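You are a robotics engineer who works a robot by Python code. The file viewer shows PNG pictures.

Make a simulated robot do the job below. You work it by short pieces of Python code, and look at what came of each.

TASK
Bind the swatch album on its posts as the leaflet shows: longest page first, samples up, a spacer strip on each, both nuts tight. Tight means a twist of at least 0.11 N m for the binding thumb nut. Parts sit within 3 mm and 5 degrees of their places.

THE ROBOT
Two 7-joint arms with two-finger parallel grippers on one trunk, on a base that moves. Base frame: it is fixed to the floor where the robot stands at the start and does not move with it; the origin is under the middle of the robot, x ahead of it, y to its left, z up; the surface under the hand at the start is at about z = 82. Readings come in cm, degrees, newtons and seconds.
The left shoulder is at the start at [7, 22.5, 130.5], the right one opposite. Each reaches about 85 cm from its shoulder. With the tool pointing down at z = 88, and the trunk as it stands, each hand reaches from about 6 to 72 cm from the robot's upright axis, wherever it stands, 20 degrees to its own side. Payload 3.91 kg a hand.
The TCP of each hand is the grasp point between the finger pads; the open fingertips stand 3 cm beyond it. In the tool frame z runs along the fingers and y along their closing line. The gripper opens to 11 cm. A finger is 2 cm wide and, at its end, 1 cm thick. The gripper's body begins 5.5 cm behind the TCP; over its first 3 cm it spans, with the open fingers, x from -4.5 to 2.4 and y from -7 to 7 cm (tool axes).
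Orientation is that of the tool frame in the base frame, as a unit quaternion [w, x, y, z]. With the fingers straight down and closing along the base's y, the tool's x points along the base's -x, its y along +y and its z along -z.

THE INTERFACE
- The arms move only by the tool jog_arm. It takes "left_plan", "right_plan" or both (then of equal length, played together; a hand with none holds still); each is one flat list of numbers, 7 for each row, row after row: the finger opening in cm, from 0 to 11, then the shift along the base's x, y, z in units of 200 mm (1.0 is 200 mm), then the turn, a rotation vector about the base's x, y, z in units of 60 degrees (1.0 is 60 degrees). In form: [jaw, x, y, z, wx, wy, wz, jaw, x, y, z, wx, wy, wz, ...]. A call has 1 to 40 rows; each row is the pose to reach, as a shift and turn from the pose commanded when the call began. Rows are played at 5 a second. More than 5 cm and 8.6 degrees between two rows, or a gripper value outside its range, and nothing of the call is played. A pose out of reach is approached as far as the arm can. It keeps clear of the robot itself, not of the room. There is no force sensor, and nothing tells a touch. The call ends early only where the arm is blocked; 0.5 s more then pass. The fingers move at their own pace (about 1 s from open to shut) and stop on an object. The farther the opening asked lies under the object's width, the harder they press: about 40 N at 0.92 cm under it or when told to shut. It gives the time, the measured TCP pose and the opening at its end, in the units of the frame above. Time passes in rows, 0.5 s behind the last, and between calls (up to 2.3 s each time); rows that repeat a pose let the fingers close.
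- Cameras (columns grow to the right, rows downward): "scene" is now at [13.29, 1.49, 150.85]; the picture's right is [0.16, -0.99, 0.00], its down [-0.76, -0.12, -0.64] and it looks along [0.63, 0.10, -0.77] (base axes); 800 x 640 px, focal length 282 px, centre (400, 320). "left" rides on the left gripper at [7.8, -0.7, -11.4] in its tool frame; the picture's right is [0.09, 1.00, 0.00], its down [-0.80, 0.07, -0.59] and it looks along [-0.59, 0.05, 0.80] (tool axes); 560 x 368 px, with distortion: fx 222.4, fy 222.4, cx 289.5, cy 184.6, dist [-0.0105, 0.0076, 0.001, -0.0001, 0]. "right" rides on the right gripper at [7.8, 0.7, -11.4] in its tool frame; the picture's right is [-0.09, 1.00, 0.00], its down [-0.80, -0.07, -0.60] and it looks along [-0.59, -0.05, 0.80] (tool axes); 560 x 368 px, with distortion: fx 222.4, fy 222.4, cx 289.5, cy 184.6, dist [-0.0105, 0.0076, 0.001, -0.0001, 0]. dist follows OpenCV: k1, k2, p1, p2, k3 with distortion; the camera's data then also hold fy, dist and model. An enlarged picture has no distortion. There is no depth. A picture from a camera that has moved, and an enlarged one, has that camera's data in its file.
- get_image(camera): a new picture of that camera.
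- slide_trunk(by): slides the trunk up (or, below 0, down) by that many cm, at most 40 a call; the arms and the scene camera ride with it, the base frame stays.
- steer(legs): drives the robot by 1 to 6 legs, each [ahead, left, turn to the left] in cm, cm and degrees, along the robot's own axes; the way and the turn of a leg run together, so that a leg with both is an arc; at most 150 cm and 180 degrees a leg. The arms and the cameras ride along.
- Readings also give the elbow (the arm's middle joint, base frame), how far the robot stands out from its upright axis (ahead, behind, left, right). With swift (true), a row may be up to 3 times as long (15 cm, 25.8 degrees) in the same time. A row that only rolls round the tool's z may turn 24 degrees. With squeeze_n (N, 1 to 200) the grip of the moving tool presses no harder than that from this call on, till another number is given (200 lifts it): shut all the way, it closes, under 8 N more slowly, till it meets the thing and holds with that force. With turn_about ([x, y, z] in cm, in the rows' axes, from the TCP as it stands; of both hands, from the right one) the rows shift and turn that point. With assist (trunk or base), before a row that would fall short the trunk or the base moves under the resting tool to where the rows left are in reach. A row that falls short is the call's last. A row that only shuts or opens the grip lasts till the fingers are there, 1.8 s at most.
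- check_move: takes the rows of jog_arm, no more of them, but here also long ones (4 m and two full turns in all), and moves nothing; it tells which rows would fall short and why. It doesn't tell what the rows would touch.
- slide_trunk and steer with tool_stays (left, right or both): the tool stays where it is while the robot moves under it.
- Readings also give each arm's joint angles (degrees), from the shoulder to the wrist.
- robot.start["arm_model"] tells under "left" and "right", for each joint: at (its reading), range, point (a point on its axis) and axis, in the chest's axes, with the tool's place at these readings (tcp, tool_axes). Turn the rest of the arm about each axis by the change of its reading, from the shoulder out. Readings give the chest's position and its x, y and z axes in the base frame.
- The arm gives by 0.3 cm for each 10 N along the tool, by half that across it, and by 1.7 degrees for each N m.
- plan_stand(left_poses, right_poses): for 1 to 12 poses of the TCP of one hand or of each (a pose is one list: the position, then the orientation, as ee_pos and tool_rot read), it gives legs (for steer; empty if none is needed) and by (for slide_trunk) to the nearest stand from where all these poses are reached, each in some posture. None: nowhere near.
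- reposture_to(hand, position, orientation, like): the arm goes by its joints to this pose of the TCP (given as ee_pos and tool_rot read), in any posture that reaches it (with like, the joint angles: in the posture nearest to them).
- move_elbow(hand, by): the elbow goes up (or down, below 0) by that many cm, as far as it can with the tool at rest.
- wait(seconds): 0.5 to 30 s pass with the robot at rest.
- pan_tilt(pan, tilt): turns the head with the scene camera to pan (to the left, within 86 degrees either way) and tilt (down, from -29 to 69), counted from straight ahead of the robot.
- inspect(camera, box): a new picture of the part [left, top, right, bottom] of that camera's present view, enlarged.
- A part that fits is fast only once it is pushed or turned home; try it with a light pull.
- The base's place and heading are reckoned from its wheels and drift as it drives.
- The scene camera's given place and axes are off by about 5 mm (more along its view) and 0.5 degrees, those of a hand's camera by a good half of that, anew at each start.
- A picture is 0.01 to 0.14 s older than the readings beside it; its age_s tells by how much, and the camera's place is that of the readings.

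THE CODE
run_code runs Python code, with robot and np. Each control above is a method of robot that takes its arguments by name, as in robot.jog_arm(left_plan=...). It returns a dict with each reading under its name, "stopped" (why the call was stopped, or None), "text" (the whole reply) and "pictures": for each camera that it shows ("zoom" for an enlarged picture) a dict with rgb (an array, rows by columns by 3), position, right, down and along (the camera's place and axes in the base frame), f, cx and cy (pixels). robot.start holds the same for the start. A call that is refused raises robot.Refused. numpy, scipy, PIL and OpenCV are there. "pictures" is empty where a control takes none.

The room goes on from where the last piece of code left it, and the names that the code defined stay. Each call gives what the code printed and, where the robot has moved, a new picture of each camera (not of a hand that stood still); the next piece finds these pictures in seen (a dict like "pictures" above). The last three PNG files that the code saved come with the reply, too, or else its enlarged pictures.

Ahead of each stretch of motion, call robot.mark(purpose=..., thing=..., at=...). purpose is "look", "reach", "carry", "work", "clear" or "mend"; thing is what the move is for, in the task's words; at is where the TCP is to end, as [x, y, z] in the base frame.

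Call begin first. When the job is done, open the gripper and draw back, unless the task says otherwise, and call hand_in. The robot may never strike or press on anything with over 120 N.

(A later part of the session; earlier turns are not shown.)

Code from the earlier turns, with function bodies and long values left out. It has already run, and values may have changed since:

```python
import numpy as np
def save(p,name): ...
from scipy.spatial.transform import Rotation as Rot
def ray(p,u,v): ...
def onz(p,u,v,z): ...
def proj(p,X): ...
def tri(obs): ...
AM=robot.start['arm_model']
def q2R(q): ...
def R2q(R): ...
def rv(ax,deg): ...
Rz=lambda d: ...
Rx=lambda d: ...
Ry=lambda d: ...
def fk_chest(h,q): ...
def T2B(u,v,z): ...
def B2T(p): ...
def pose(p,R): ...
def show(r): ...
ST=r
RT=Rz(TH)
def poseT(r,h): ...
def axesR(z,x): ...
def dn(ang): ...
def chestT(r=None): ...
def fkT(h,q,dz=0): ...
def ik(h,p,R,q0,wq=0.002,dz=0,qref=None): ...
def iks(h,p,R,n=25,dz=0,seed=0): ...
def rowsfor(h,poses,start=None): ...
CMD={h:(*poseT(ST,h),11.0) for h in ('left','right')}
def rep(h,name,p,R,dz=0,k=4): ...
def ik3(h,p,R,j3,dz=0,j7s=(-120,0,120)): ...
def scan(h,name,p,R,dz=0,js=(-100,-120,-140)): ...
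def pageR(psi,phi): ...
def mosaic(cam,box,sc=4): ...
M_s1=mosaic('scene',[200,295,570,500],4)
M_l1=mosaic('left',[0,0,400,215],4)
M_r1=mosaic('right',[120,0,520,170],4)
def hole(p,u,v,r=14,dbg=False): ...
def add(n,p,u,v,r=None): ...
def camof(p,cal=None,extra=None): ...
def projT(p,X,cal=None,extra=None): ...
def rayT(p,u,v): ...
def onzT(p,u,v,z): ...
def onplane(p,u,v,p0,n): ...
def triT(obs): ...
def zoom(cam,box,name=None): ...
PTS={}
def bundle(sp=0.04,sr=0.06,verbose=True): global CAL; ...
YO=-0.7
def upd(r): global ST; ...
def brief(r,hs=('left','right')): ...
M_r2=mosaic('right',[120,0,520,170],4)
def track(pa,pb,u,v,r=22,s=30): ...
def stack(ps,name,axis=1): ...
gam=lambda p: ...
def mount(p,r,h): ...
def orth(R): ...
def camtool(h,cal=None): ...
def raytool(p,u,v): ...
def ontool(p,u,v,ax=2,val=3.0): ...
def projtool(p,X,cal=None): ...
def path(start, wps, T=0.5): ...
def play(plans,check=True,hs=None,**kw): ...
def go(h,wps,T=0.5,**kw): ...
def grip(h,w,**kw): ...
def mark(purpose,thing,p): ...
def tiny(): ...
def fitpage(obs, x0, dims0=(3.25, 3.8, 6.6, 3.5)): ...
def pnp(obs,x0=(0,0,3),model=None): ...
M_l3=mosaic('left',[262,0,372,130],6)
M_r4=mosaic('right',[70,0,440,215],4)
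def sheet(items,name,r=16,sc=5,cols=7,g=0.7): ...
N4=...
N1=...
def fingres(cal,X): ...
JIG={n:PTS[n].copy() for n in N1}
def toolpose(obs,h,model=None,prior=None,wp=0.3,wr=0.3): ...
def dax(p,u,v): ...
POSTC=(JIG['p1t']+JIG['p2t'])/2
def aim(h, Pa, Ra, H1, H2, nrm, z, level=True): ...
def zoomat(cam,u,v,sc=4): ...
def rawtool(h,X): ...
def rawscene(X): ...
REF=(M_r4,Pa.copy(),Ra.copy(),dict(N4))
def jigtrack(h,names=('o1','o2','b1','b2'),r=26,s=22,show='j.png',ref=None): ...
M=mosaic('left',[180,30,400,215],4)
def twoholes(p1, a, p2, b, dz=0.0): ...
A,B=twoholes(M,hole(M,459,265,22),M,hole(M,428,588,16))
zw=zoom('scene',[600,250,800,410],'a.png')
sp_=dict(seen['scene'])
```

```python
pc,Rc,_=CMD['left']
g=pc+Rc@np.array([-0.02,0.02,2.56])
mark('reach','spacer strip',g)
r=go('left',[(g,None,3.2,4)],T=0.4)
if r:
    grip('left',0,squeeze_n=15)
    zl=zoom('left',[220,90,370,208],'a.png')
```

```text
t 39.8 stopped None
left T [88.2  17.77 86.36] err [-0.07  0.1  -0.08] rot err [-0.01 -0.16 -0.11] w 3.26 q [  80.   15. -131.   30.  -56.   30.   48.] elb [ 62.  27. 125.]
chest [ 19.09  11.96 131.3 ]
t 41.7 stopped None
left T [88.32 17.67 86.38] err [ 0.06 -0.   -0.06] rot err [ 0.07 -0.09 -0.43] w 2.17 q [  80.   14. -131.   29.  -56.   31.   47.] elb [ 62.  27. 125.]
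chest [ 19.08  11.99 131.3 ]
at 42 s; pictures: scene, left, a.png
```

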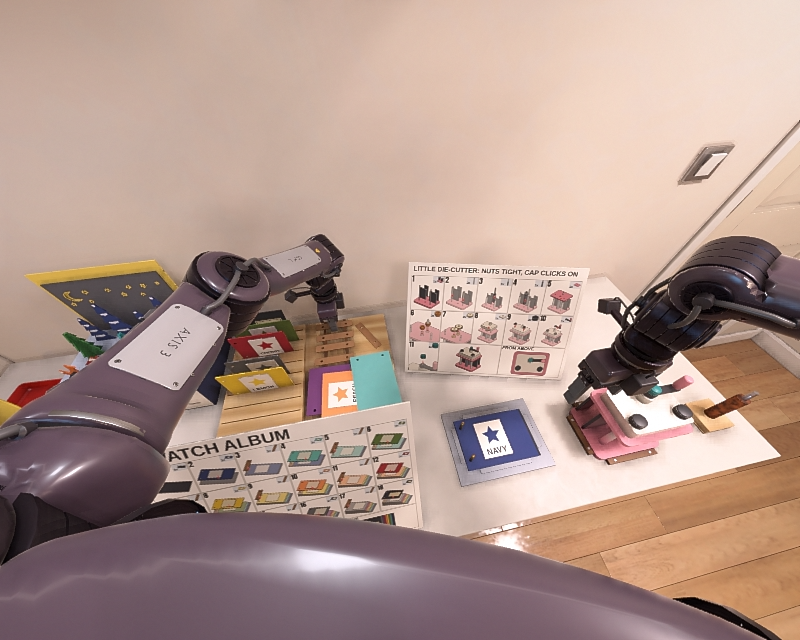

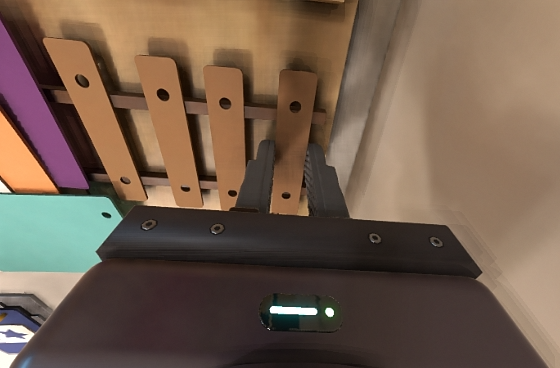

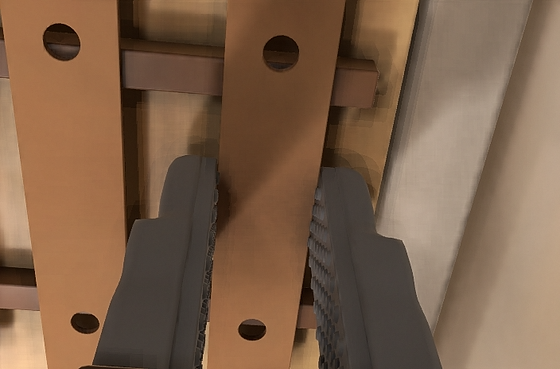

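```python
from scipy.spatial import cKDTree
def quad(a,b,c,d,n=40):
    a,b,c,d=map(lambda x:np.array(x,float),(a,b,c,d));s,t=np.meshgrid(np.linspace(0,1,n),np.linspace(0,1,n));s=s.ravel()[:,None];t=t.ravel()[:,None]
    return (a*(1-s)+b*s)*(1-t)+(d*(1-s)+c*s)*t
def boxpts(lo,hi,st=1.0):
    g=np.stack(np.meshgrid(*[np.linspace(l,h,int((h-l)/st)+2) for l,h in zip(lo,hi)],indexing='ij'),-1);return np.r_[g[0].reshape(-1,3),g[-1].reshape(-1,3),g[:,0].reshape(-1,3),g[:,-1].reshape(-1,3),g[:,:,-1].reshape(-1,3)]
L1TR=onzT(M_s1,850,423,107.7);L1BR=onzT(M_s1,898,935,82);L2BL=onzT(M_s1,824,303,82);L2BR=onzT(M_s1,1451,336,82)
sc_=dict(seen['scene']);sc_['cam']='scene';L2TL=onzT(sc_,409,262,107.7);L2TR=onzT(sc_,590,267,107.7)
print(L1TR,L1BR,L2BL,L2BR,L2TL,L2TR)
dl=np.array([0.5,42,0])
OBST={'leaf1':quad(L1BR,L1BR+dl,L1TR+dl,L1TR),'leaf2':quad(L2BL,L2BR,L2TR,L2TL),'cutter':np.r_[boxpts([35,-58,82],[51,-35,98]),boxpts([40,-60,98],[50,-44,103])],
 'diorama':np.r_[boxpts([67,47.5,82],[91,80,97]),boxpts([70,51,97],[88,78,104]),boxpts([86,49,97],[90,78,116])],
 'posts':np.array([JIG[n]-[0,0,z] for n in ('p1t','p2t') for z in np.arange(0,4.4,.4)]),'rack':boxpts([69.5,28,84],[89,45,93.8])}
KD={k:cKDTree(v) for k,v in OBST.items()}
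def toolsph(h,w):
    S=[]
    for y in np.linspace(-4.2,4.2,5):
        for x in (-0.9,0.9):
            for z in (-7,-10): S.append([x,y,z,1.9,1])
    for sy in (-1,1):
        S.append([0,sy*(w/2+0.5),-6.5,1.5,1])
        for z in (-4,-2,0): S.append([0,sy*(w/2+.7),z,1.0,0])
    S+=[[0,0,-13,4,2],[8.7,-.7 if h=='left' else .7,-12.6,2.3,3],[5.5,0,-13.5,1.5,3],[-4.2,0,-9,2.3,4]]
    return np.array(S)
NM=['finger','body','flange','camera','box','wrist','forearm','upper']
def armsph(h,q,w):
    P,R,pts,_=fkT(h,q);S=toolsph(h,w);out=[np.c_[P+S[:,:3]@R.T,S[:,3:]]]
    for a,b,rad,k in ((5,4,4.8,5),(4,3,5.0,6),(3,1,6.0,7)):
        s=np.linspace(0,1,8)[:,None];out.append(np.c_[pts[a]*(1-s)+pts[b]*s,np.full(8,rad),np.full(8,k)])
    return np.concatenate(out)
def clear(h,poses,q0=None,step=2,skip=()):
    q=np.array(ST[h+'_joint angles'] if q0 is None else q0,float);best={};rg=np.array(AM[h]['range']);worst=0;mm=(999,0)
    for i in list(range(0,len(poses),step))+[len(poses)-1]:
        p,R,w=poses[i];q,e=ik(h,p,R,q,wq=0.003);worst=max(worst,e);S=armsph(h,q,w)
        m=np.minimum(q-rg[:,0],rg[:,1]-q)
        if m.min()<mm[0]: mm=(round(m.min()),int(m.argmin())+1)
        ds={k:t.query(S[:,:3])[0]-S[:,3] for k,t in KD.items() if k not in skip};ds['table']=S[:,2]-S[:,3]-82+np.where((S[:,4]==0)|(S[:,0]<28),50,0);ds['wall']=94.6-S[:,0]-S[:,3]
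        for k,d in ds.items():
            if k not in best or d.min()<best[k][0]: best[k]=(round(float(d.min()),1),NM[int(S[d.argmin(),4])],i)
    print(h,len(poses),'rows; ikerr %.1f'%worst,'joint margin',mm,{k:v for k,v in best.items() if v[0]<6},'q end',np.round(q));return q
A,B=twoholes(zl,hole(zl,281,53,20),zl,hole(zl,252,329,15));print(A,B)
SH1,SH2=A,B
pc,Rc,_=CMD['left']
hovL=np.array([POSTC[0],POSTC[1],87.9+A[2]])
Lp=path(CMD['left'],[(pc+[-0.3,0,4],None,0,8),([72,6,99],dn(60),0,20),([56,-8,98],dn(15),0,20),(hovL+[0,0,2.5],dn(YO),0,14),(hovL,None,0,5)])
clear('left',Lp);clear('left',[(hovL-[0,0,4.6],dn(YO),2.2)],q0=[86,-13,-120,83,-61,0,27]);tiny()
```

```text
[ 49.51   3.45 107.7 ] [34.19  3.8  82.  ] [69.   -0.18 82.  ] [ 58.   -40.84  82.  ] [ 84.12  -4.21 107.7 ] [ 73.43 -45.6  107.7 ]
[ 3.55 -0.01  2.45] [-3.45 -0.02  2.45]
left 23 rows; ikerr 0.0 joint margin (10, 2) {'posts': (3.8, 'finger', 22), 'rack': (3.5, 'camera', 0), 'wall': (0.2, 'body', 0)} q end [  94.  -13. -122.   89.  -57.    5.   32.]
left 1 rows; ikerr 0.0 joint margin (10, 2) {'posts': (2.9, 'finger', 0)} q end [  84.  -13. -122.   81.  -58.   -2.   25.]
at 42 s; pictures: t.png
```

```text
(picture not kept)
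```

```python
mark('carry','spacer strip',hovL-[0,0,4.4])
play({'left':Lp})
M_l5=mosaic('left',[200,0,540,215],4);save(M_l5,'a.png')
ob=jigtrack('left',('o1','o2','b1','b2','lb1','lb2','o4'))
Pa,Ra=toolpose(ob,'left')
print('holes minus posts',Pa+Ra@SH1-JIG['p1t'],Pa+Ra@SH2-JIG['p2t'])
```

```text
t 47.2 stopped None
left T [47.3  -9.56 90.42] err [-0.15  0.06  0.07] rot err [-0.2   0.36  0.1 ] w 2.17 q [  92.  -12. -120.   89.  -60.    3.   31.] elb [ 58.  13. 131.]
chest [ 18.83  11.9  131.11]
o4 lost
tool by jig [47.26 -9.5  90.36] minus cmd [-0.19  0.12  0.01] [-0.41  0.46  0.27] res 1.2
holes minus posts [-0.16  0.13  0.75] [-0.17  0.11  0.81]
at 47 s; pictures: scene, left, a.png, j.png
```

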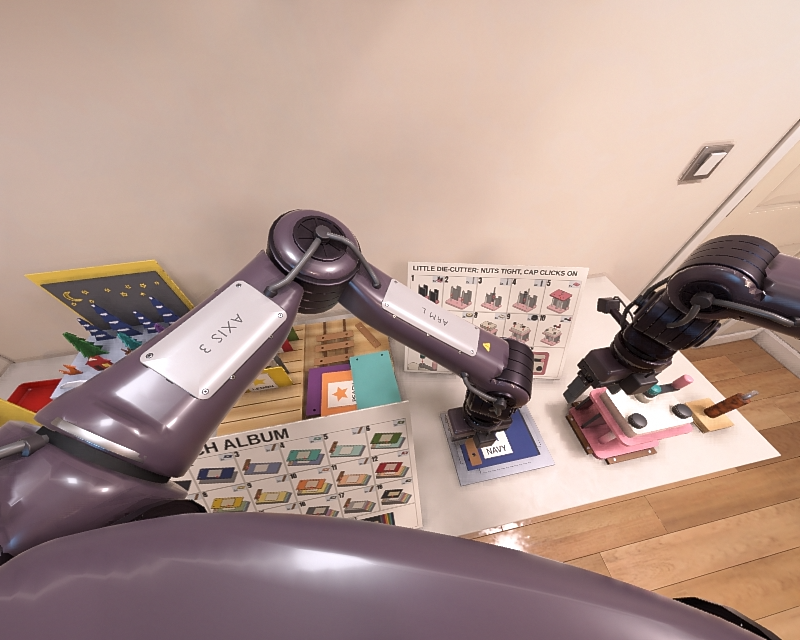

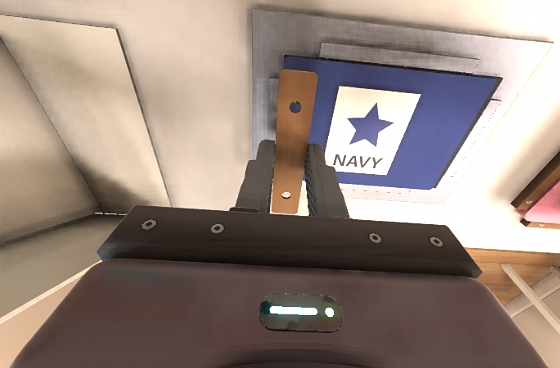

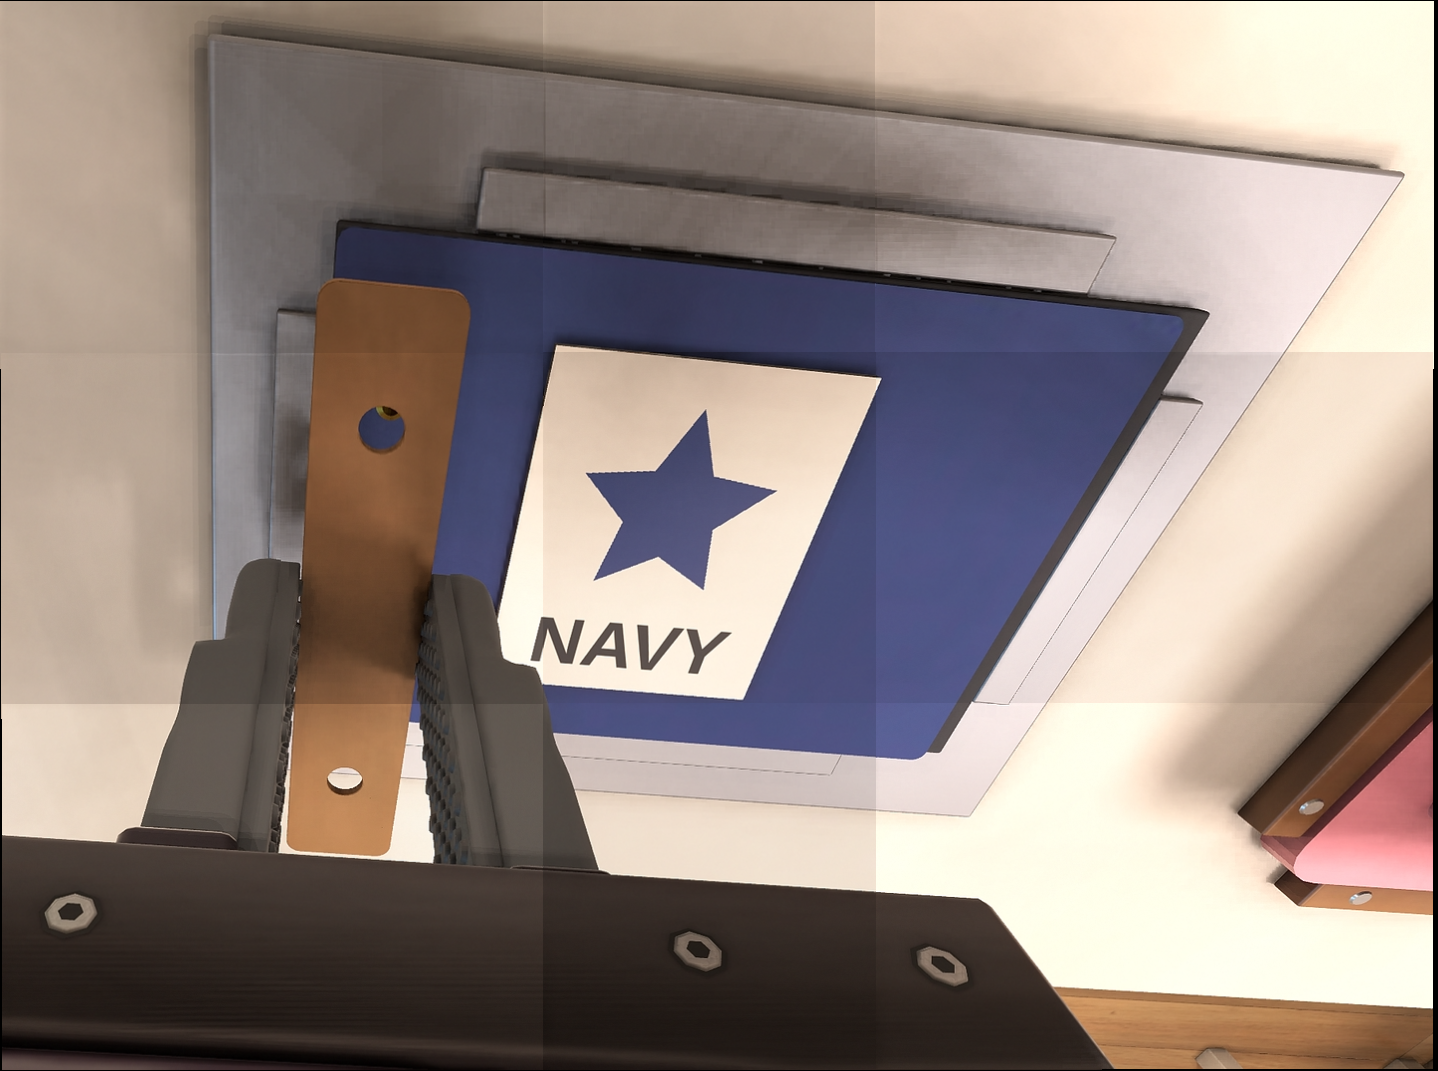

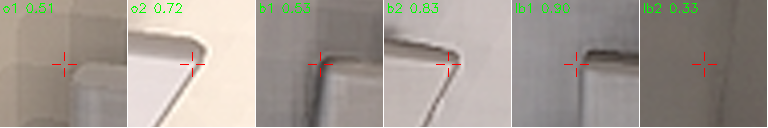

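```python
N5=dict(o1=(211,37),o2=(1403,175),b1=(484,170),b2=(1116,237),lb1=(278,312),o3=(971,816),c2=(1209,313),c3=(940,752))
h1=hole(M_l5,382,429,25);h2=hole(M_l5,345,781,18)
sheet([(n,M_l5,*x) for n,x in N5.items()]+[('tip',M_l5,389,408)],'a.png',cols=5)
sheet([('h1',M_l5,*h1),('h2',M_l5,*h2)],'b.png',r=32,sc=4,cols=2)
print(twoholes(M_l5,h1,M_l5,h2))
```

```text
(array([3.54, 0.  , 2.47]), array([-3.46, -0.01,  2.47]))
at 47 s; pictures: a.png, b.png
```

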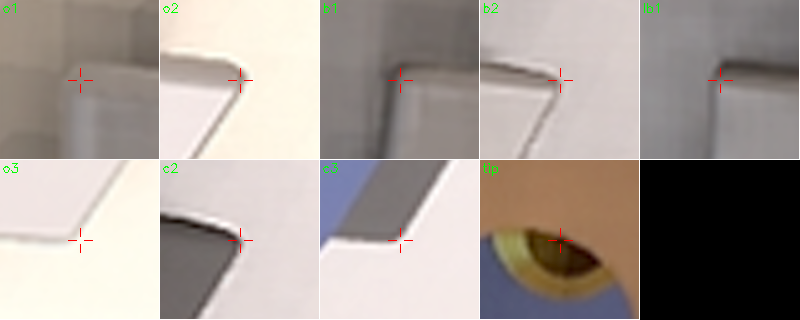

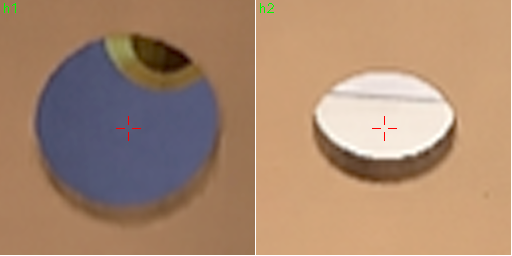

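```python
N5=dict(o1=(211.4,39),o2=(1403.4,177),b1=(482.5,170.5),b2=(1115.6,238.2),lb1=(277.4,313),o3=(969.6,816),c2=(1209.4,313.4),c3=(939.8,752),p1t=(391.4,406))
for n,x in N5.items(): add(n,M_l5,*x)
bundle(sp=0.07,sr=0.12,verbose=False)
print({n:PTS[n]-JIG[n] for n in ('o1','o2','p1t','p2t')})
JIG={n:PTS[n].copy() for n in N1};POSTC=(JIG['p1t']+JIG['p2t'])/2;POSTD=JIG['p1t']-JIG['p2t'];POSTD[2]=0;POSTD/=np.linalg.norm(POSTD)
P_,R_=toolpose([(M_r4,n,*x) for n,x in N4.items()],'right',prior=REF[1:3]);REF=(M_r4,P_,R_,N4)
Pa,Ra=toolpose([(M_l5,n,*x) for n,x in N5.items()],'left');REFL=(M_l5,Pa.copy(),Ra.copy(),N5)
SH1,SH2=twoholes(M_l5,h1,M_l5,h2)
print('holes minus posts',Pa+Ra@SH1-JIG['p1t'],Pa+Ra@SH2-JIG['p2t'])
def settle(h,H1,H2,NP,z,level=True):
    global Pa,Ra
    p1,R1=aim(h,Pa,Ra,H1,H2,NP,z,level);pc=CMD[h][0];print('step',p1-pc)
    play({h:[(np.r_[p1[:2],(pc[2]+p1[2])/2],R1,0),(p1,R1,0)]},check=False)
def measure(h,H1,H2,names=None,show=None):
    global Pa,Ra
    ob=jigtrack(h,names or (('o1','o2','b1','b2','lb1','o3') if h=='left' else ('o1','o2','b1','b2')),show=show,ref=REFL if h=='left' else REF)
    Pa,Ra=toolpose(ob,h);print([o[1] for o in ob],'holes minus posts',Pa+Ra@H1-JIG['p1t'],Pa+Ra@H2-JIG['p2t'])
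    Z=[]
    for n in ('p1t','p2t'):
        X=Ra.T@(JIG[n]-Pa);z=zoomat(h,*rawtool(h,X),6);Z.append((n,z,*projtool(z,X)[0]))
    sheet(Z,'tips.png',r=70,sc=2,cols=2)
UPT=np.array([0,0,-1.])
settle('left',SH1,SH2,UPT,POSTC[2]+0.3)
measure('left',SH1,SH2,show='j.png')
```

```text
cost 32.62408080870455 n 451 {'scene': array([0.12, 0.2 , 0.15, 0.02, 0.04, 0.4 ]), 'left': array([-0.09, -0.05,  0.15, -0.09,  0.12, -0.05]), 'right': array([-0.05, -0.11, -0.25,  0.15, -0.15,  0.19])}
{'o1': array([ 0.02, -0.05, -0.06]), 'o2': array([ 0.03, -0.05, -0.06]), 'p1t': array([ 0.01, -0.04, -0.05]), 'p2t': array([ 0.02, -0.04, -0.05])}
tool by jig [ 47.3  -19.99  91.78] minus cmd [  0.3   11.01 -12.22] [-0.37 -0.35  0.26] res 0.6
tool by jig [47.3  -9.5  90.36] minus cmd [-0.15  0.12  0.01] [-0.16  0.28  0.09] res 0.8
holes minus posts [-0.13  0.17  0.8 ] [-0.15  0.17  0.84]
step [ 0.13 -0.17 -0.52]
t 48.0 stopped None
left T [47.53 -9.76 89.92] err [-0.05  0.03  0.09] rot err [ 0.06  0.14 -0.02] w 2.17 q [  92.  -13. -120.   87.  -60.    3.   30.] elb [ 57.  13. 131.]
chest [ 18.84  11.91 131.11]
tool by jig [47.56 -9.77 89.83] minus cmd [-0.02  0.02 -0.  ] [0.26 0.08 0.09] res 1.3
['o1', 'o2', 'b1', 'b2', 'lb1'] holes minus posts [ 0.15 -0.08  0.29] [ 0.13 -0.08  0.28]
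at 48 s; pictures: scene, left, j.png, tips.png
```

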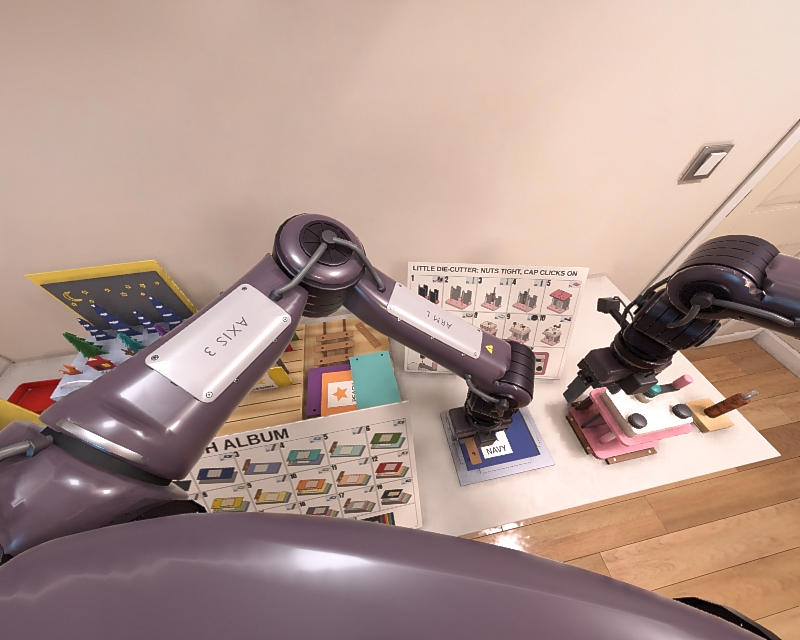

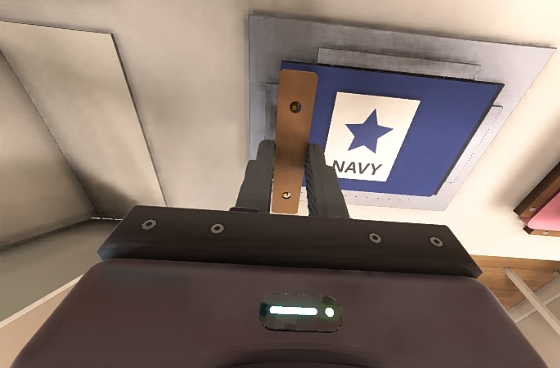

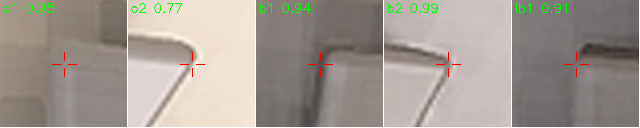

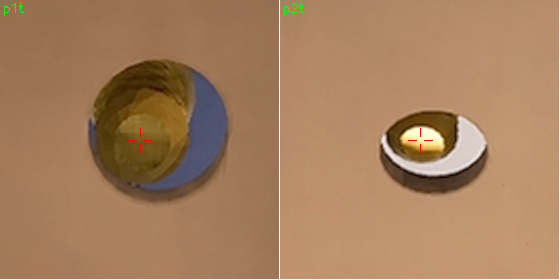

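```python
pc,Rc,_=CMD['left']
p1=pc+[-0.12,0.07,0]
play({'left':[(p1,Rc,0)]+path((p1,Rc,0),[(p1+[0,0,-1.6],None,0,1.8)],T=0.3)},check=False)
measure('left',SH1,SH2)
```

```text
t 49.8 stopped None
left T [47.41 -9.72 88.09] err [-0.05  0.01 -0.14] rot err [0.06 0.14 0.1 ] w 2.17 q [  88.  -13. -120.   85.  -60.    0.   28.] elb [ 57.  13. 129.]
chest [ 18.96  12.   131.07]
tool by jig [47.53 -9.72 88.15] minus cmd [ 0.07  0.01 -0.08] [0.31 0.06 0.1 ] res 1.3
['o1', 'b1', 'b2', 'lb1'] holes minus posts [ 0.12 -0.02 -1.38] [ 0.11 -0.02 -1.4 ]
at 50 s; pictures: scene, left, tips.png
```

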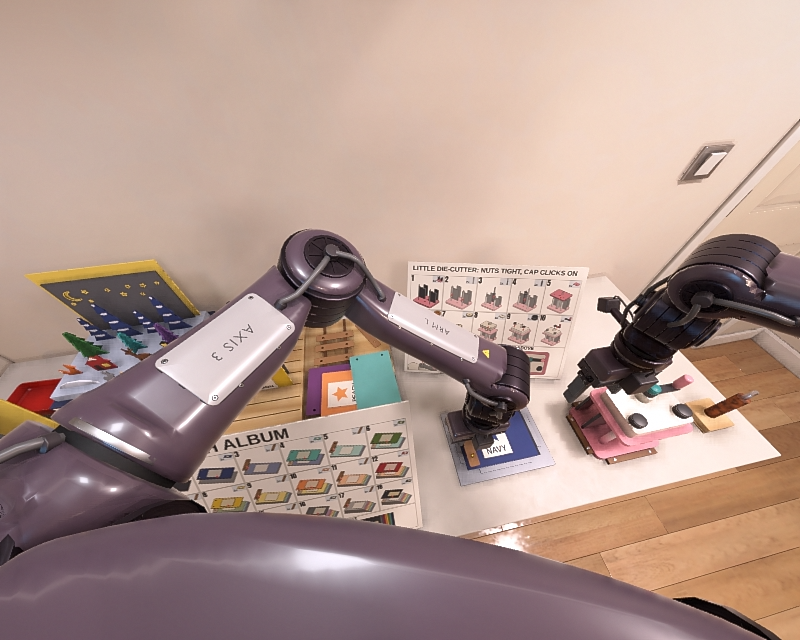

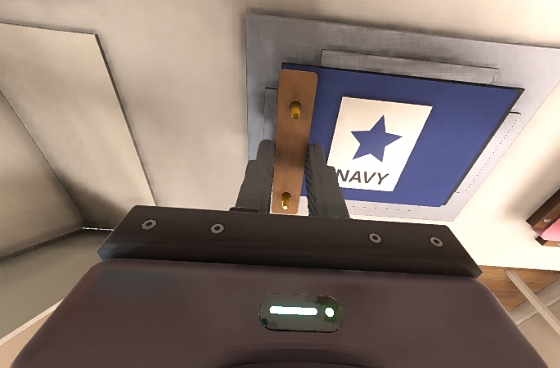

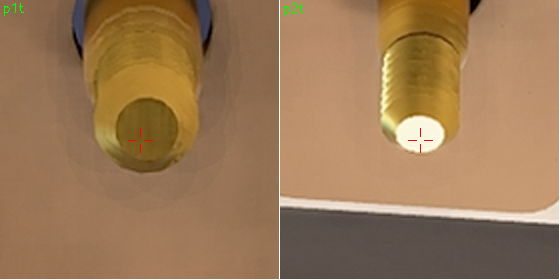

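```python
ZC=JIG['c1'][2];print(ZC)
pc,Rc,_=CMD['left']
dz=(Pa[2]-3)-(ZC+0.24+0.08)
go('left',[(pc+[-0.05,0,-dz],None,0,3)],T=0.4)
mark('clear','spacer strip',[60,8,112])
grip('left',3.0)
zs=zoom('scene',[440,410,540,490],'a.png')
```

```text
82.74981436986674
t 51.3 stopped None
left T [47.47 -9.76 86.22] err [ 0.06 -0.04  0.07] rot err [ 0.27 -0.1  -0.02] w 2.17 q [  82.  -12. -119.   81.  -62.   -4.   24.] elb [ 57.  14. 126.]
chest [ 18.99  11.93 131.39]
t 52.3 stopped None
left T [47.42 -9.79 86.21] err [ 0.01 -0.06  0.06] rot err [ 0.27 -0.1  -0.02] w 3.06 q [  82.  -12. -119.   81.  -62.   -4.   24.] elb [ 57.  13. 126.]
chest [ 18.98  11.92 131.39]
at 52 s; pictures: scene, left, a.png
```

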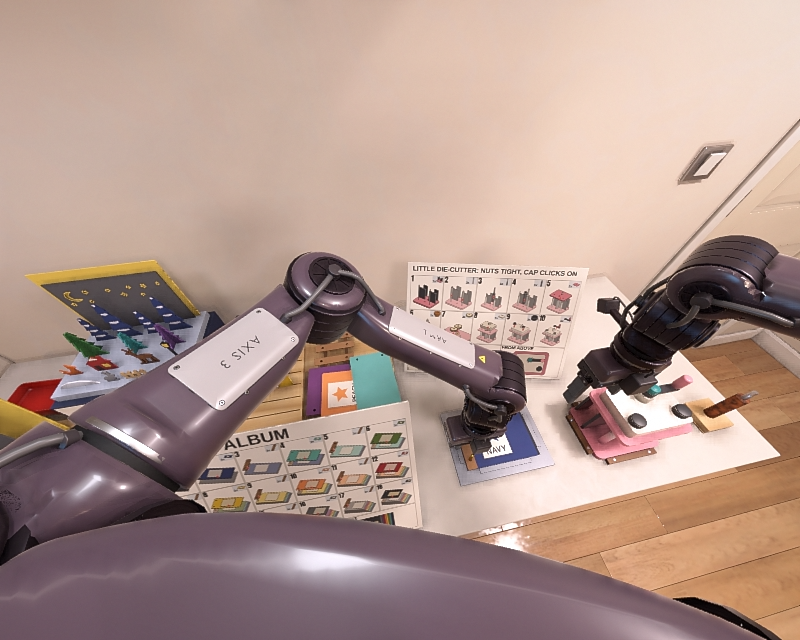

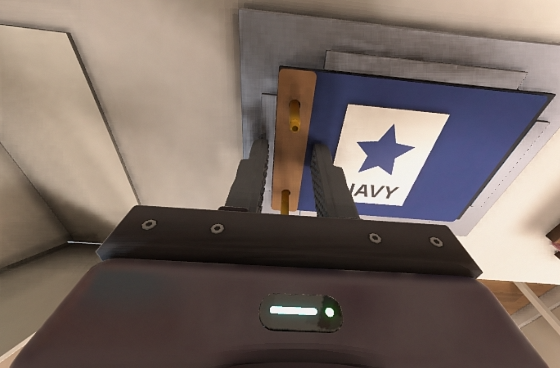

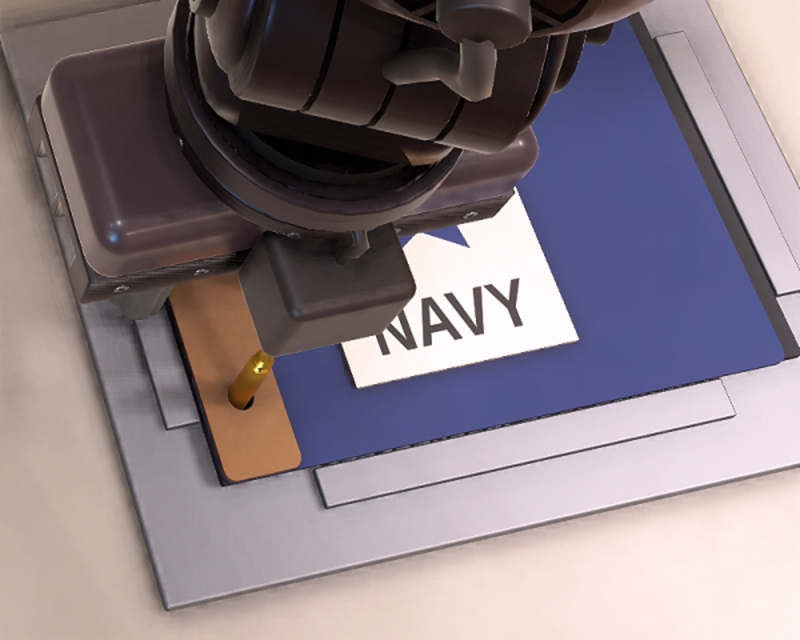

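```python
TC={}
for n,o in dict(NR=[(M_l1,482,387),(M_r1,829,229),(M_r2,*(np.array((829,229))+[2,3]+[M_r2['cx']-M_r1['cx'],M_r2['cy']-M_r1['cy']])),(M_l3,982,209)],NL=[(M_l1,671,316),(M_r1,1074,90)],FR=[(M_s1,759,217),(M_r1,935,521)],FL=[(M_s1,602,243),(M_r1,1146,431)]).items():
    TC[n],e=triT(o);print(n,TC[n],e)
print(PTS['thL'],PTS['thR'],PTS['trayNR'],PTS['smpNL'],PTS['leafbase'])
def side(yaw,alpha,camsign=-1):
    z=Rz(-yaw)@np.array([0,np.cos(np.radians(alpha)),-np.sin(np.radians(alpha))]);return axesR(z,Rz(-yaw)@np.array([camsign,0,0.]))
for yaw in (0,10,20):
    R=side(yaw,10);tip=np.array([62.5,4.6,83.45]);up=R[:,1]*np.sign(R[2,1]);P=tip-3*R[:,2]+up*5.4
    print('yaw',yaw,P,R[:,1]);scan('right','teal',P,R,js=(-80,-110,-135))
tiny()
```

```text
NR [59.59  2.66 84.08] [0.12 0.24 0.02 0.14]
NL [59.22 13.6  84.44] [0.16 0.16]
FR [76.05  3.06 83.28] [0.05 0.05]
FL [75.36 14.13 84.5 ] [0.07 0.07]
[74.04 12.1  84.65] [74.41  5.13 84.14] [55.85  2.79 82.44] [61.76 20.59 84.74] [53.55  3.51 81.88]
yaw 0 [62.5   2.58 89.29] [0.   0.17 0.98]
right teal dz 0
     [ 51.  12. -80.  43. -59.  55.  91.] elb [ 38. -24. 113.] err 0.0
     [  60.   19. -110.   58.   -4.   62.  136.] elb [ 38. -28. 116.] err 0.0
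     [  65.   13. -135.   54.   42.   56.  172.] elb [ 40. -26. 118.] err 0.6
yaw 10 [62.15  2.61 89.29] [0.03 0.17 0.98]
right teal dz 0
     [ 45.  24. -80.  65. -35.  46. 112.] elb [ 32. -29. 112.] err 0.0
     [  58.   25. -110.   68.    5.   49.  142.] elb [ 35. -30. 116.] err 0.0
     [  66.   17. -135.   63.   41.   44.  169.] elb [ 39. -28. 118.] err 0.0
yaw 20 [61.81  2.7  89.29] [0.06 0.16 0.98]
right teal dz 0
     [ 40.  31. -80.  75. -20.  36. 121.] elb [ 29. -30. 111.] err 0.0
     [  55.   30. -110.   76.   12.   37.  144.] elb [ 33. -32. 115.] err 0.0
     [  66.   22. -135.   72.   40.   31.  165.] elb [ 38. -30. 119.] err 0.0
at 52 s; pictures: t.png
```

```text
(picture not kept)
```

```python
for yaw,al in ((10,35),(30,35),(30,20),(10,20)):
    RR2=side(yaw,al,+1);b2=RR2[:,2];n2=RR2[:,1]*np.sign(RR2[2,1]);a2=np.cross(n2,b2);C2=np.array([64,0,104.])
    print('====',yaw,al,b2,n2,a2)
    scan('right','h',C2-b2*(5.5-1.7+3)-a2*5,RR2,js=(-110,))
    scan('left','h',C2+n2*3,axesR(-n2,b2),js=(-120,))
scan('left','place',[47.45,-16.3,86.5],dn(YO),js=(-100,-115,-130));scan('left','place',[47.45,-16.3,95],dn(YO),js=(-100,-115,-130));tiny()
```

```text
==== 10 35 [ 0.14  0.81 -0.57] [0.1  0.56 0.82] [-0.98  0.17  0.  ]
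right h dz 0
     [  94.   36. -110.   86.  -28.   42.  -30.] elb [ 36. -35. 132.] err 0.0
left h dz 0
     [ 109.   48. -120.  114.  -36.   13.   80.] elb [ 60.  43. 138.] err 0.0
==== 30 35 [ 0.41  0.71 -0.57] [0.29 0.5  0.82] [-0.87  0.5   0.  ]
right h dz 0
     [  94.   48. -110.  105.  -21.   18.  -16.] elb [ 30. -39. 132.] err 0.0
left h dz 0
     [ 108.   42. -120.  104.  -39.   29.   61.] elb [ 61.  40. 138.] err 0.0
==== 30 20 [ 0.47  0.81 -0.34] [0.17 0.3  0.94] [-0.87  0.5   0.  ]
right h dz 0
     [  83.   52. -110.  102.   -4.   25.  -22.] elb [ 28. -40. 128.] err 0.0
left h dz 0
     [ 113.   32. -120.  103.  -50.   24.   66.] elb [ 61.  35. 141.] err 0.0
==== 10 20 [ 0.16  0.93 -0.34] [0.06 0.34 0.94] [-0.98  0.17  0.  ]
right h dz 0
     [  85.   38. -110.   82.  -11.   51.  -28.] elb [ 34. -36. 128.] err 0.0
left h dz 0
     [ 114.   35. -120.  110.  -48.   15.   88.] elb [ 61.  37. 141.] err 0.0
left place dz 0
     [  66.  -19. -100.   57.  -76.  -17.    5.] elb [ 53.  11. 120.] err 0.0
     [  77.  -22. -115.   61.  -67.   -1.   15.] elb [ 53.   9. 124.] err 0.0
     [  90.  -23. -130.   72.  -49.   11.   29.] elb [ 54.   9. 130.] err 2.0
left place dz 0
     [  81.  -18. -100.   69.  -80.   -6.   16.] elb [ 55.  11. 127.] err 0.0
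     [  95.  -21. -115.   74.  -65.   11.   26.] elb [ 54.   9. 133.] err 0.0
     [ 110.  -23. -130.   84.  -40.   22.   41.] elb [ 53.   9. 139.] err 2.4
at 52 s; pictures: t.png
```

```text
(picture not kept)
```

```python
RR2=side(20,30,+1);b2=RR2[:,2];n2=RR2[:,1]*np.sign(RR2[2,1]);a2=np.cross(n2,b2);C2=np.array([65,1,104.])
RL2=axesR(-n2,b2)
seq=[([47.45,-9.6,96],dn(YO),3),([64,20,113],dn(70),7),(C2+n2*3,RL2,7),([52,-10,102],dn(10),7),([47.45,-16.3,94],dn(YO),7),([47.45,-16.3,86.4],dn(YO),7)]
print(robot.check_move(left_plan=rowsfor('left',seq))['text'])
RI=side(8,10);upI=RI[:,1]
def tcp_from_tip(tip,R,w): return np.array(tip)-3*R[:,2]+R[:,1]*np.sign(R[2,1])*w/2
PI0=tcp_from_tip([62.2,0.5,83.9],RI,10.5);print(PI0,RI)
Rp=path(CMD['right'],[(None,None,None,-1.6),([54,-16,106],Rx(25)@dn(100),10,14,40),(PI0+[-1,-3,7],side(8,20),10.5,14,40),(PI0,RI,10.5,7,20)])
pc=CMD['left'][0]
Lp=path(CMD['left'],[(pc+[0,0,6],None,3,10),([52,-6,100],dn(10),4,20),([65,20,114],dn(70),7.6,20)])
clear('right',Rp);clear('left',Lp)
def mutual(Lp,Rp,step=2):
    n=max(len(Lp),len(Rp));ql=np.array(ST['left_joint angles']);qr=np.array(ST['right_joint angles']);best=(99,)
    for i in list(range(0,n,step))+[n-1]:
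        a=Lp[min(i,len(Lp)-1)];b=Rp[min(i,len(Rp)-1)]
        ql,_=ik('left',a[0],a[1],ql,wq=0.003);qr,_=ik('right',b[0],b[1],qr,wq=0.003)
        A=armsph('left',ql,a[2]);B=armsph('right',qr,b[2]);D=np.linalg.norm(A[:,None,:3]-B[None,:,:3],axis=2)-A[:,None,3]-B[None,:,3]
        k=np.unravel_index(D.argmin(),D.shape)
        if D.min()<best[0]: best=(round(float(D.min()),1),NM[int(A[k[0],4])],NM[int(B[k[1],4])],i)
    print('arm to arm',best)
mutual(Lp,Rp)
print(robot.check_move(right_plan=rowsfor('right',Rp[:40]))['text']);tiny()
```

```text
left hand would fall short: row 5, 6 (row 5: the arm would meet the robot's body; short by 2.1 cm and 2.0 degrees; the last pose is in reach with the trunk moved by -5.0 cm; with assist the robot looks for a place from which the rows are in reach)
[61.92 -1.52 89.59] [[-0.99  0.02  0.14]
 [ 0.14  0.17  0.98]
 [-0.    0.98 -0.17]]
right 40 rows; ikerr 5.0 joint margin (0, 7) {'leaf2': (3.1, 'box', 38), 'cutter': (4.0, 'forearm', 34), 'posts': (3.7, 'camera', 39), 'table': (1.3, 'body', 39)} q end [  65.   14. -147.   50.   64.   46. -172.]
left 16 rows; ikerr 0.0 joint margin (0, 5) {'leaf1': (2.5, 'body', 6), 'posts': (3.0, 'finger', 0)} q end [ 127.   55. -116.  120.  -84.   20.   62.]
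arm to arm (10.0, 'forearm', 'body', 0)
right hand would fall short: row 26, 27, 28, 29, 30, 31, 32, 33, 34, 35, 36, 37, 38, 39, 40 (row 26: the arm would meet the other arm; short by 1.2 cm and 6.0 degrees; another posture of the arm reaches the last pose; with assist the robot looks for a place from which the rows are in reach)
at 52 s; pictures: scene, t.png
```

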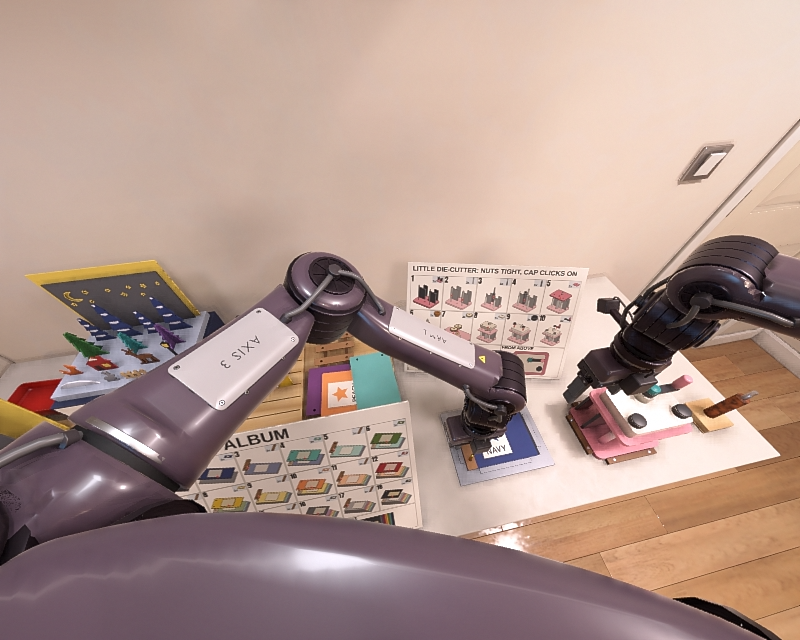

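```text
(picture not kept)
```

```python
pc=CMD['left'][0]
LW=np.array([66,21,111.])
Lp=path(CMD['left'],[(pc+[0,0,6],None,3,10),([56,-7,100],dn(10),4,20),(LW,RL2,7.6,20)])
Rp=path(CMD['right'],[([47,-27,106],dn(-85),9,14,42),([53,-14,104],Rx(30)@dn(-165),10.5,14,42),(PI0+[-1,-3,6.5],side(8,22),10.5,14,40),(PI0,RI,10.5,7,20)])
clear('right',Rp);clear('left',Lp);mutual(Lp,Rp)
n=len(Rp);Lq=Lp+[Lp[-1]]*(n-len(Lp))
print(robot.check_move(right_plan=rowsfor('right',Rp[:40]),left_plan=rowsfor('left',Lq[:40]))['text']);tiny()
```

```text
right 34 rows; ikerr 0.0 joint margin (4, 5) {'leaf2': (3.6, 'box', 33), 'cutter': (5.1, 'finger', 0), 'posts': (3.8, 'camera', 33), 'table': (1.6, 'body', 33)} q end [ 52.  28. -93.  64. -24.  55. 121.]
left 18 rows; ikerr 0.0 joint margin (11, 2) {'leaf1': (4.7, 'body', 8), 'posts': (3.0, 'finger', 0)} q end [101.  78. -97. 115. -73.  27.  43.]
arm to arm (9.2, 'body', 'finger', 4)
right hand would fall short: row 26, 27, 28, 29, 30, 31, 32, 33, 34 (row 26: joint 3, 7 at its end (1 is at the shoulder); short by 0.3 cm and 45.0 degrees; another posture of the arm reaches the last pose; with assist the robot looks for a place from which the rows are in reach)
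at 52 s; pictures: scene, t.png
```

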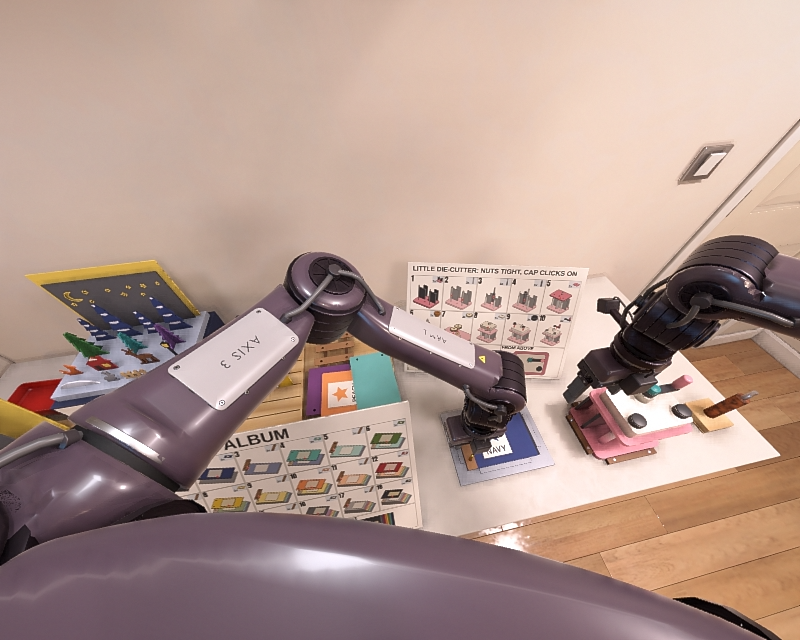

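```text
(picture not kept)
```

```python
def rowsfor(h,poses,start=None):
    p0,R0=start if start is not None else CMD[h][:2]
    out=[];prev=np.zeros(3)
    for p,R,w in poses:
        r=Rot.from_matrix(R@R0.T).as_rotvec();a=np.linalg.norm(r)
        if a>1e-6: r=min((r,r*(1-2*np.pi/a),r*(1+2*np.pi/a)),key=lambda x:np.linalg.norm(x-prev))
        prev=r
        out+=[float(np.clip(w,0,11))]+list(RT@(np.array(p)-p0)/20)+list(np.degrees(RT@r)/60)
    return [float(a) for a in out]
mark('reach','teal page, by its raised edge',PI0)
r=play({'left':Lp,'right':Rp})
if r:
    M_r6=mosaic('right',[130,0,440,215],4);save(M_r6,'a.png')
    zl=zoom('left',[170,60,400,211],'b.png')
```

```text
t 60.2 stopped None
left T [ 65.87  20.84 111.2 ] err [-0.13 -0.16  0.2 ] rot err [-0.    0.03 -0.05] w 7.63 q [ 108.   78. -102.  117.  -72.   28.   45.] elb [ 51.  55. 133.]
right T [61.78 -1.69 89.47] err [-0.14 -0.16 -0.12] rot err [-0.2   0.25  0.14] w 10.43 q [ 54.  30. -95.  68. -19.  54. 124.] elb [ 33. -31. 115.]
chest [ 19.02  12.17 130.88]
at 60 s; pictures: scene, right, left, a.png, b.png
```

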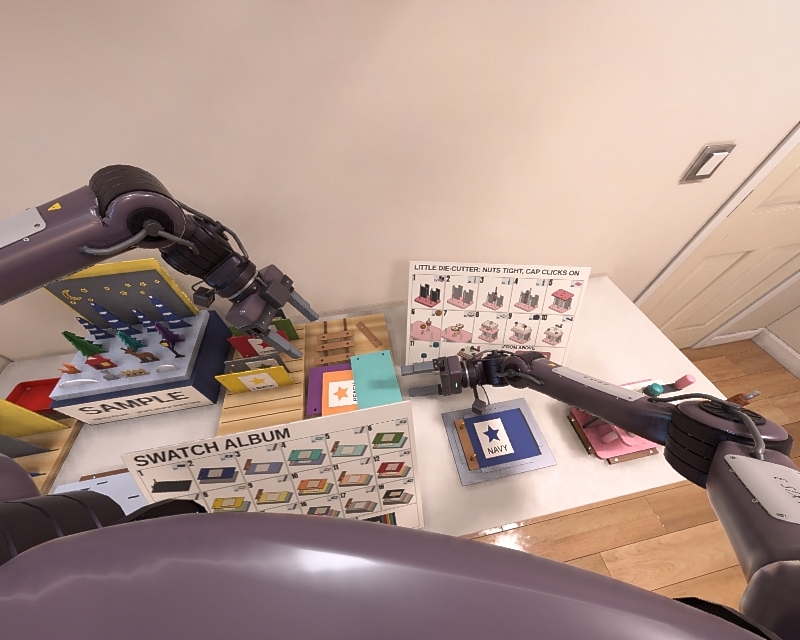

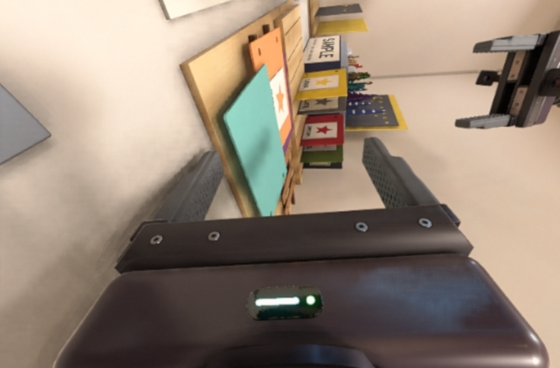

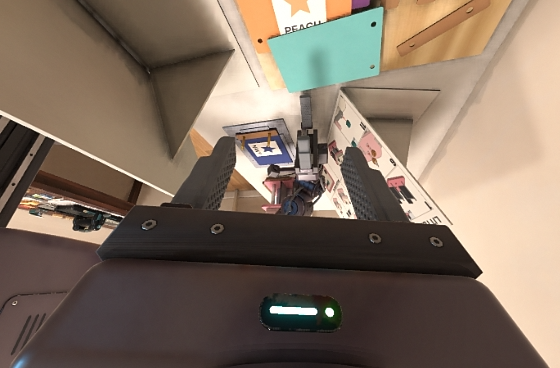

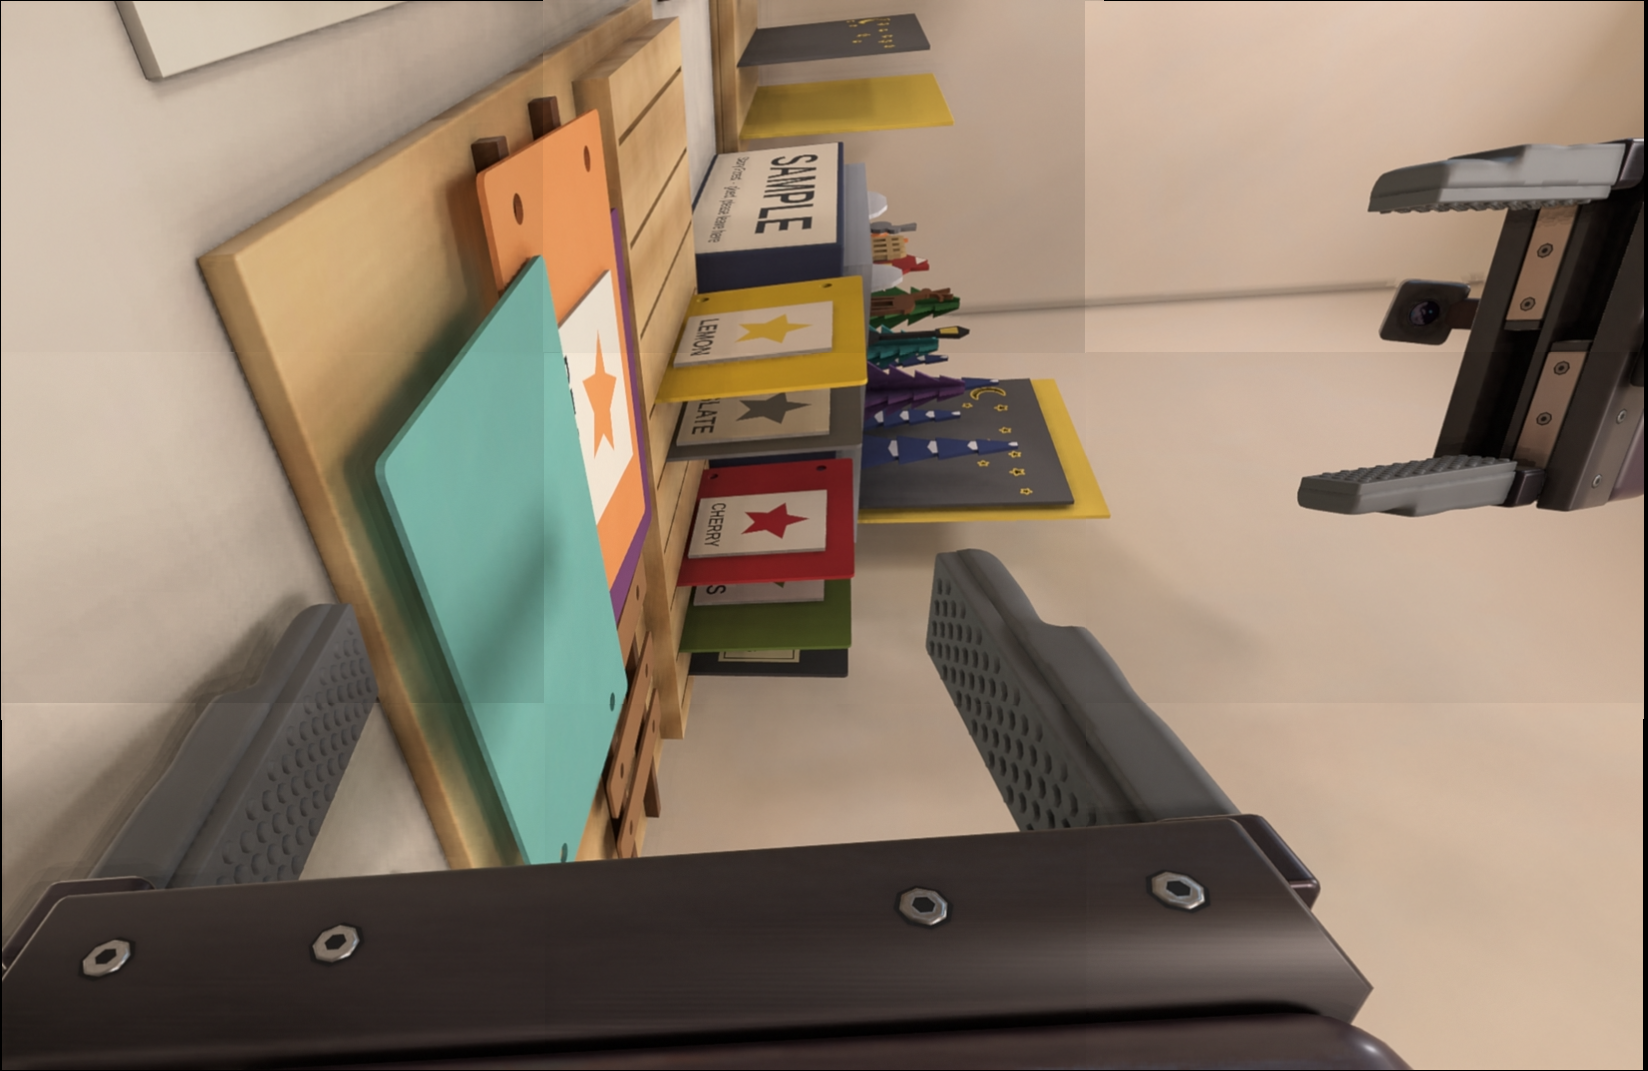

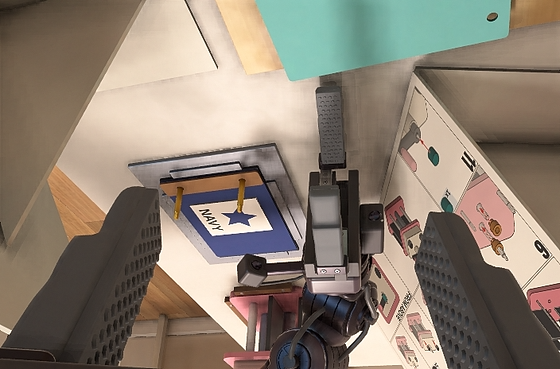

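```python
M_l6=mosaic('left',[225,0,400,110],6)
ex=[('trayNR',M_r6,233,255),('orhR',M_r6,518,208),('yh',M_r6,827,286),('thL',M_r6,612,701),('thR',M_r6,564,851),('smpNL',M_r6,611,270),('leafbase',M_r6,160,77)]
it=[(n,p,u,v) for n,p,u,v in ex]+[('NR',M_r6,386,468),('NL',M_r6,543,255),('trayb',M_r6,199,260)]
sheet(it,'a.png',r=20,sc=4,cols=5);save(M_l6,'b.png')
for n,p,u,v in ex: print(n,projT(p,PTS[n])[0]-(u,v))
```

```text
trayNR [-18.72  -0.37]
orhR [-3.24 -1.08]
yh [-3.56 -0.33]
thL [-1.28  0.67]
thR [-6.67  4.6 ]
smpNL [-2.65 -0.67]
leafbase [-23.57  -1.28]
at 60 s; pictures: a.png, b.png
```

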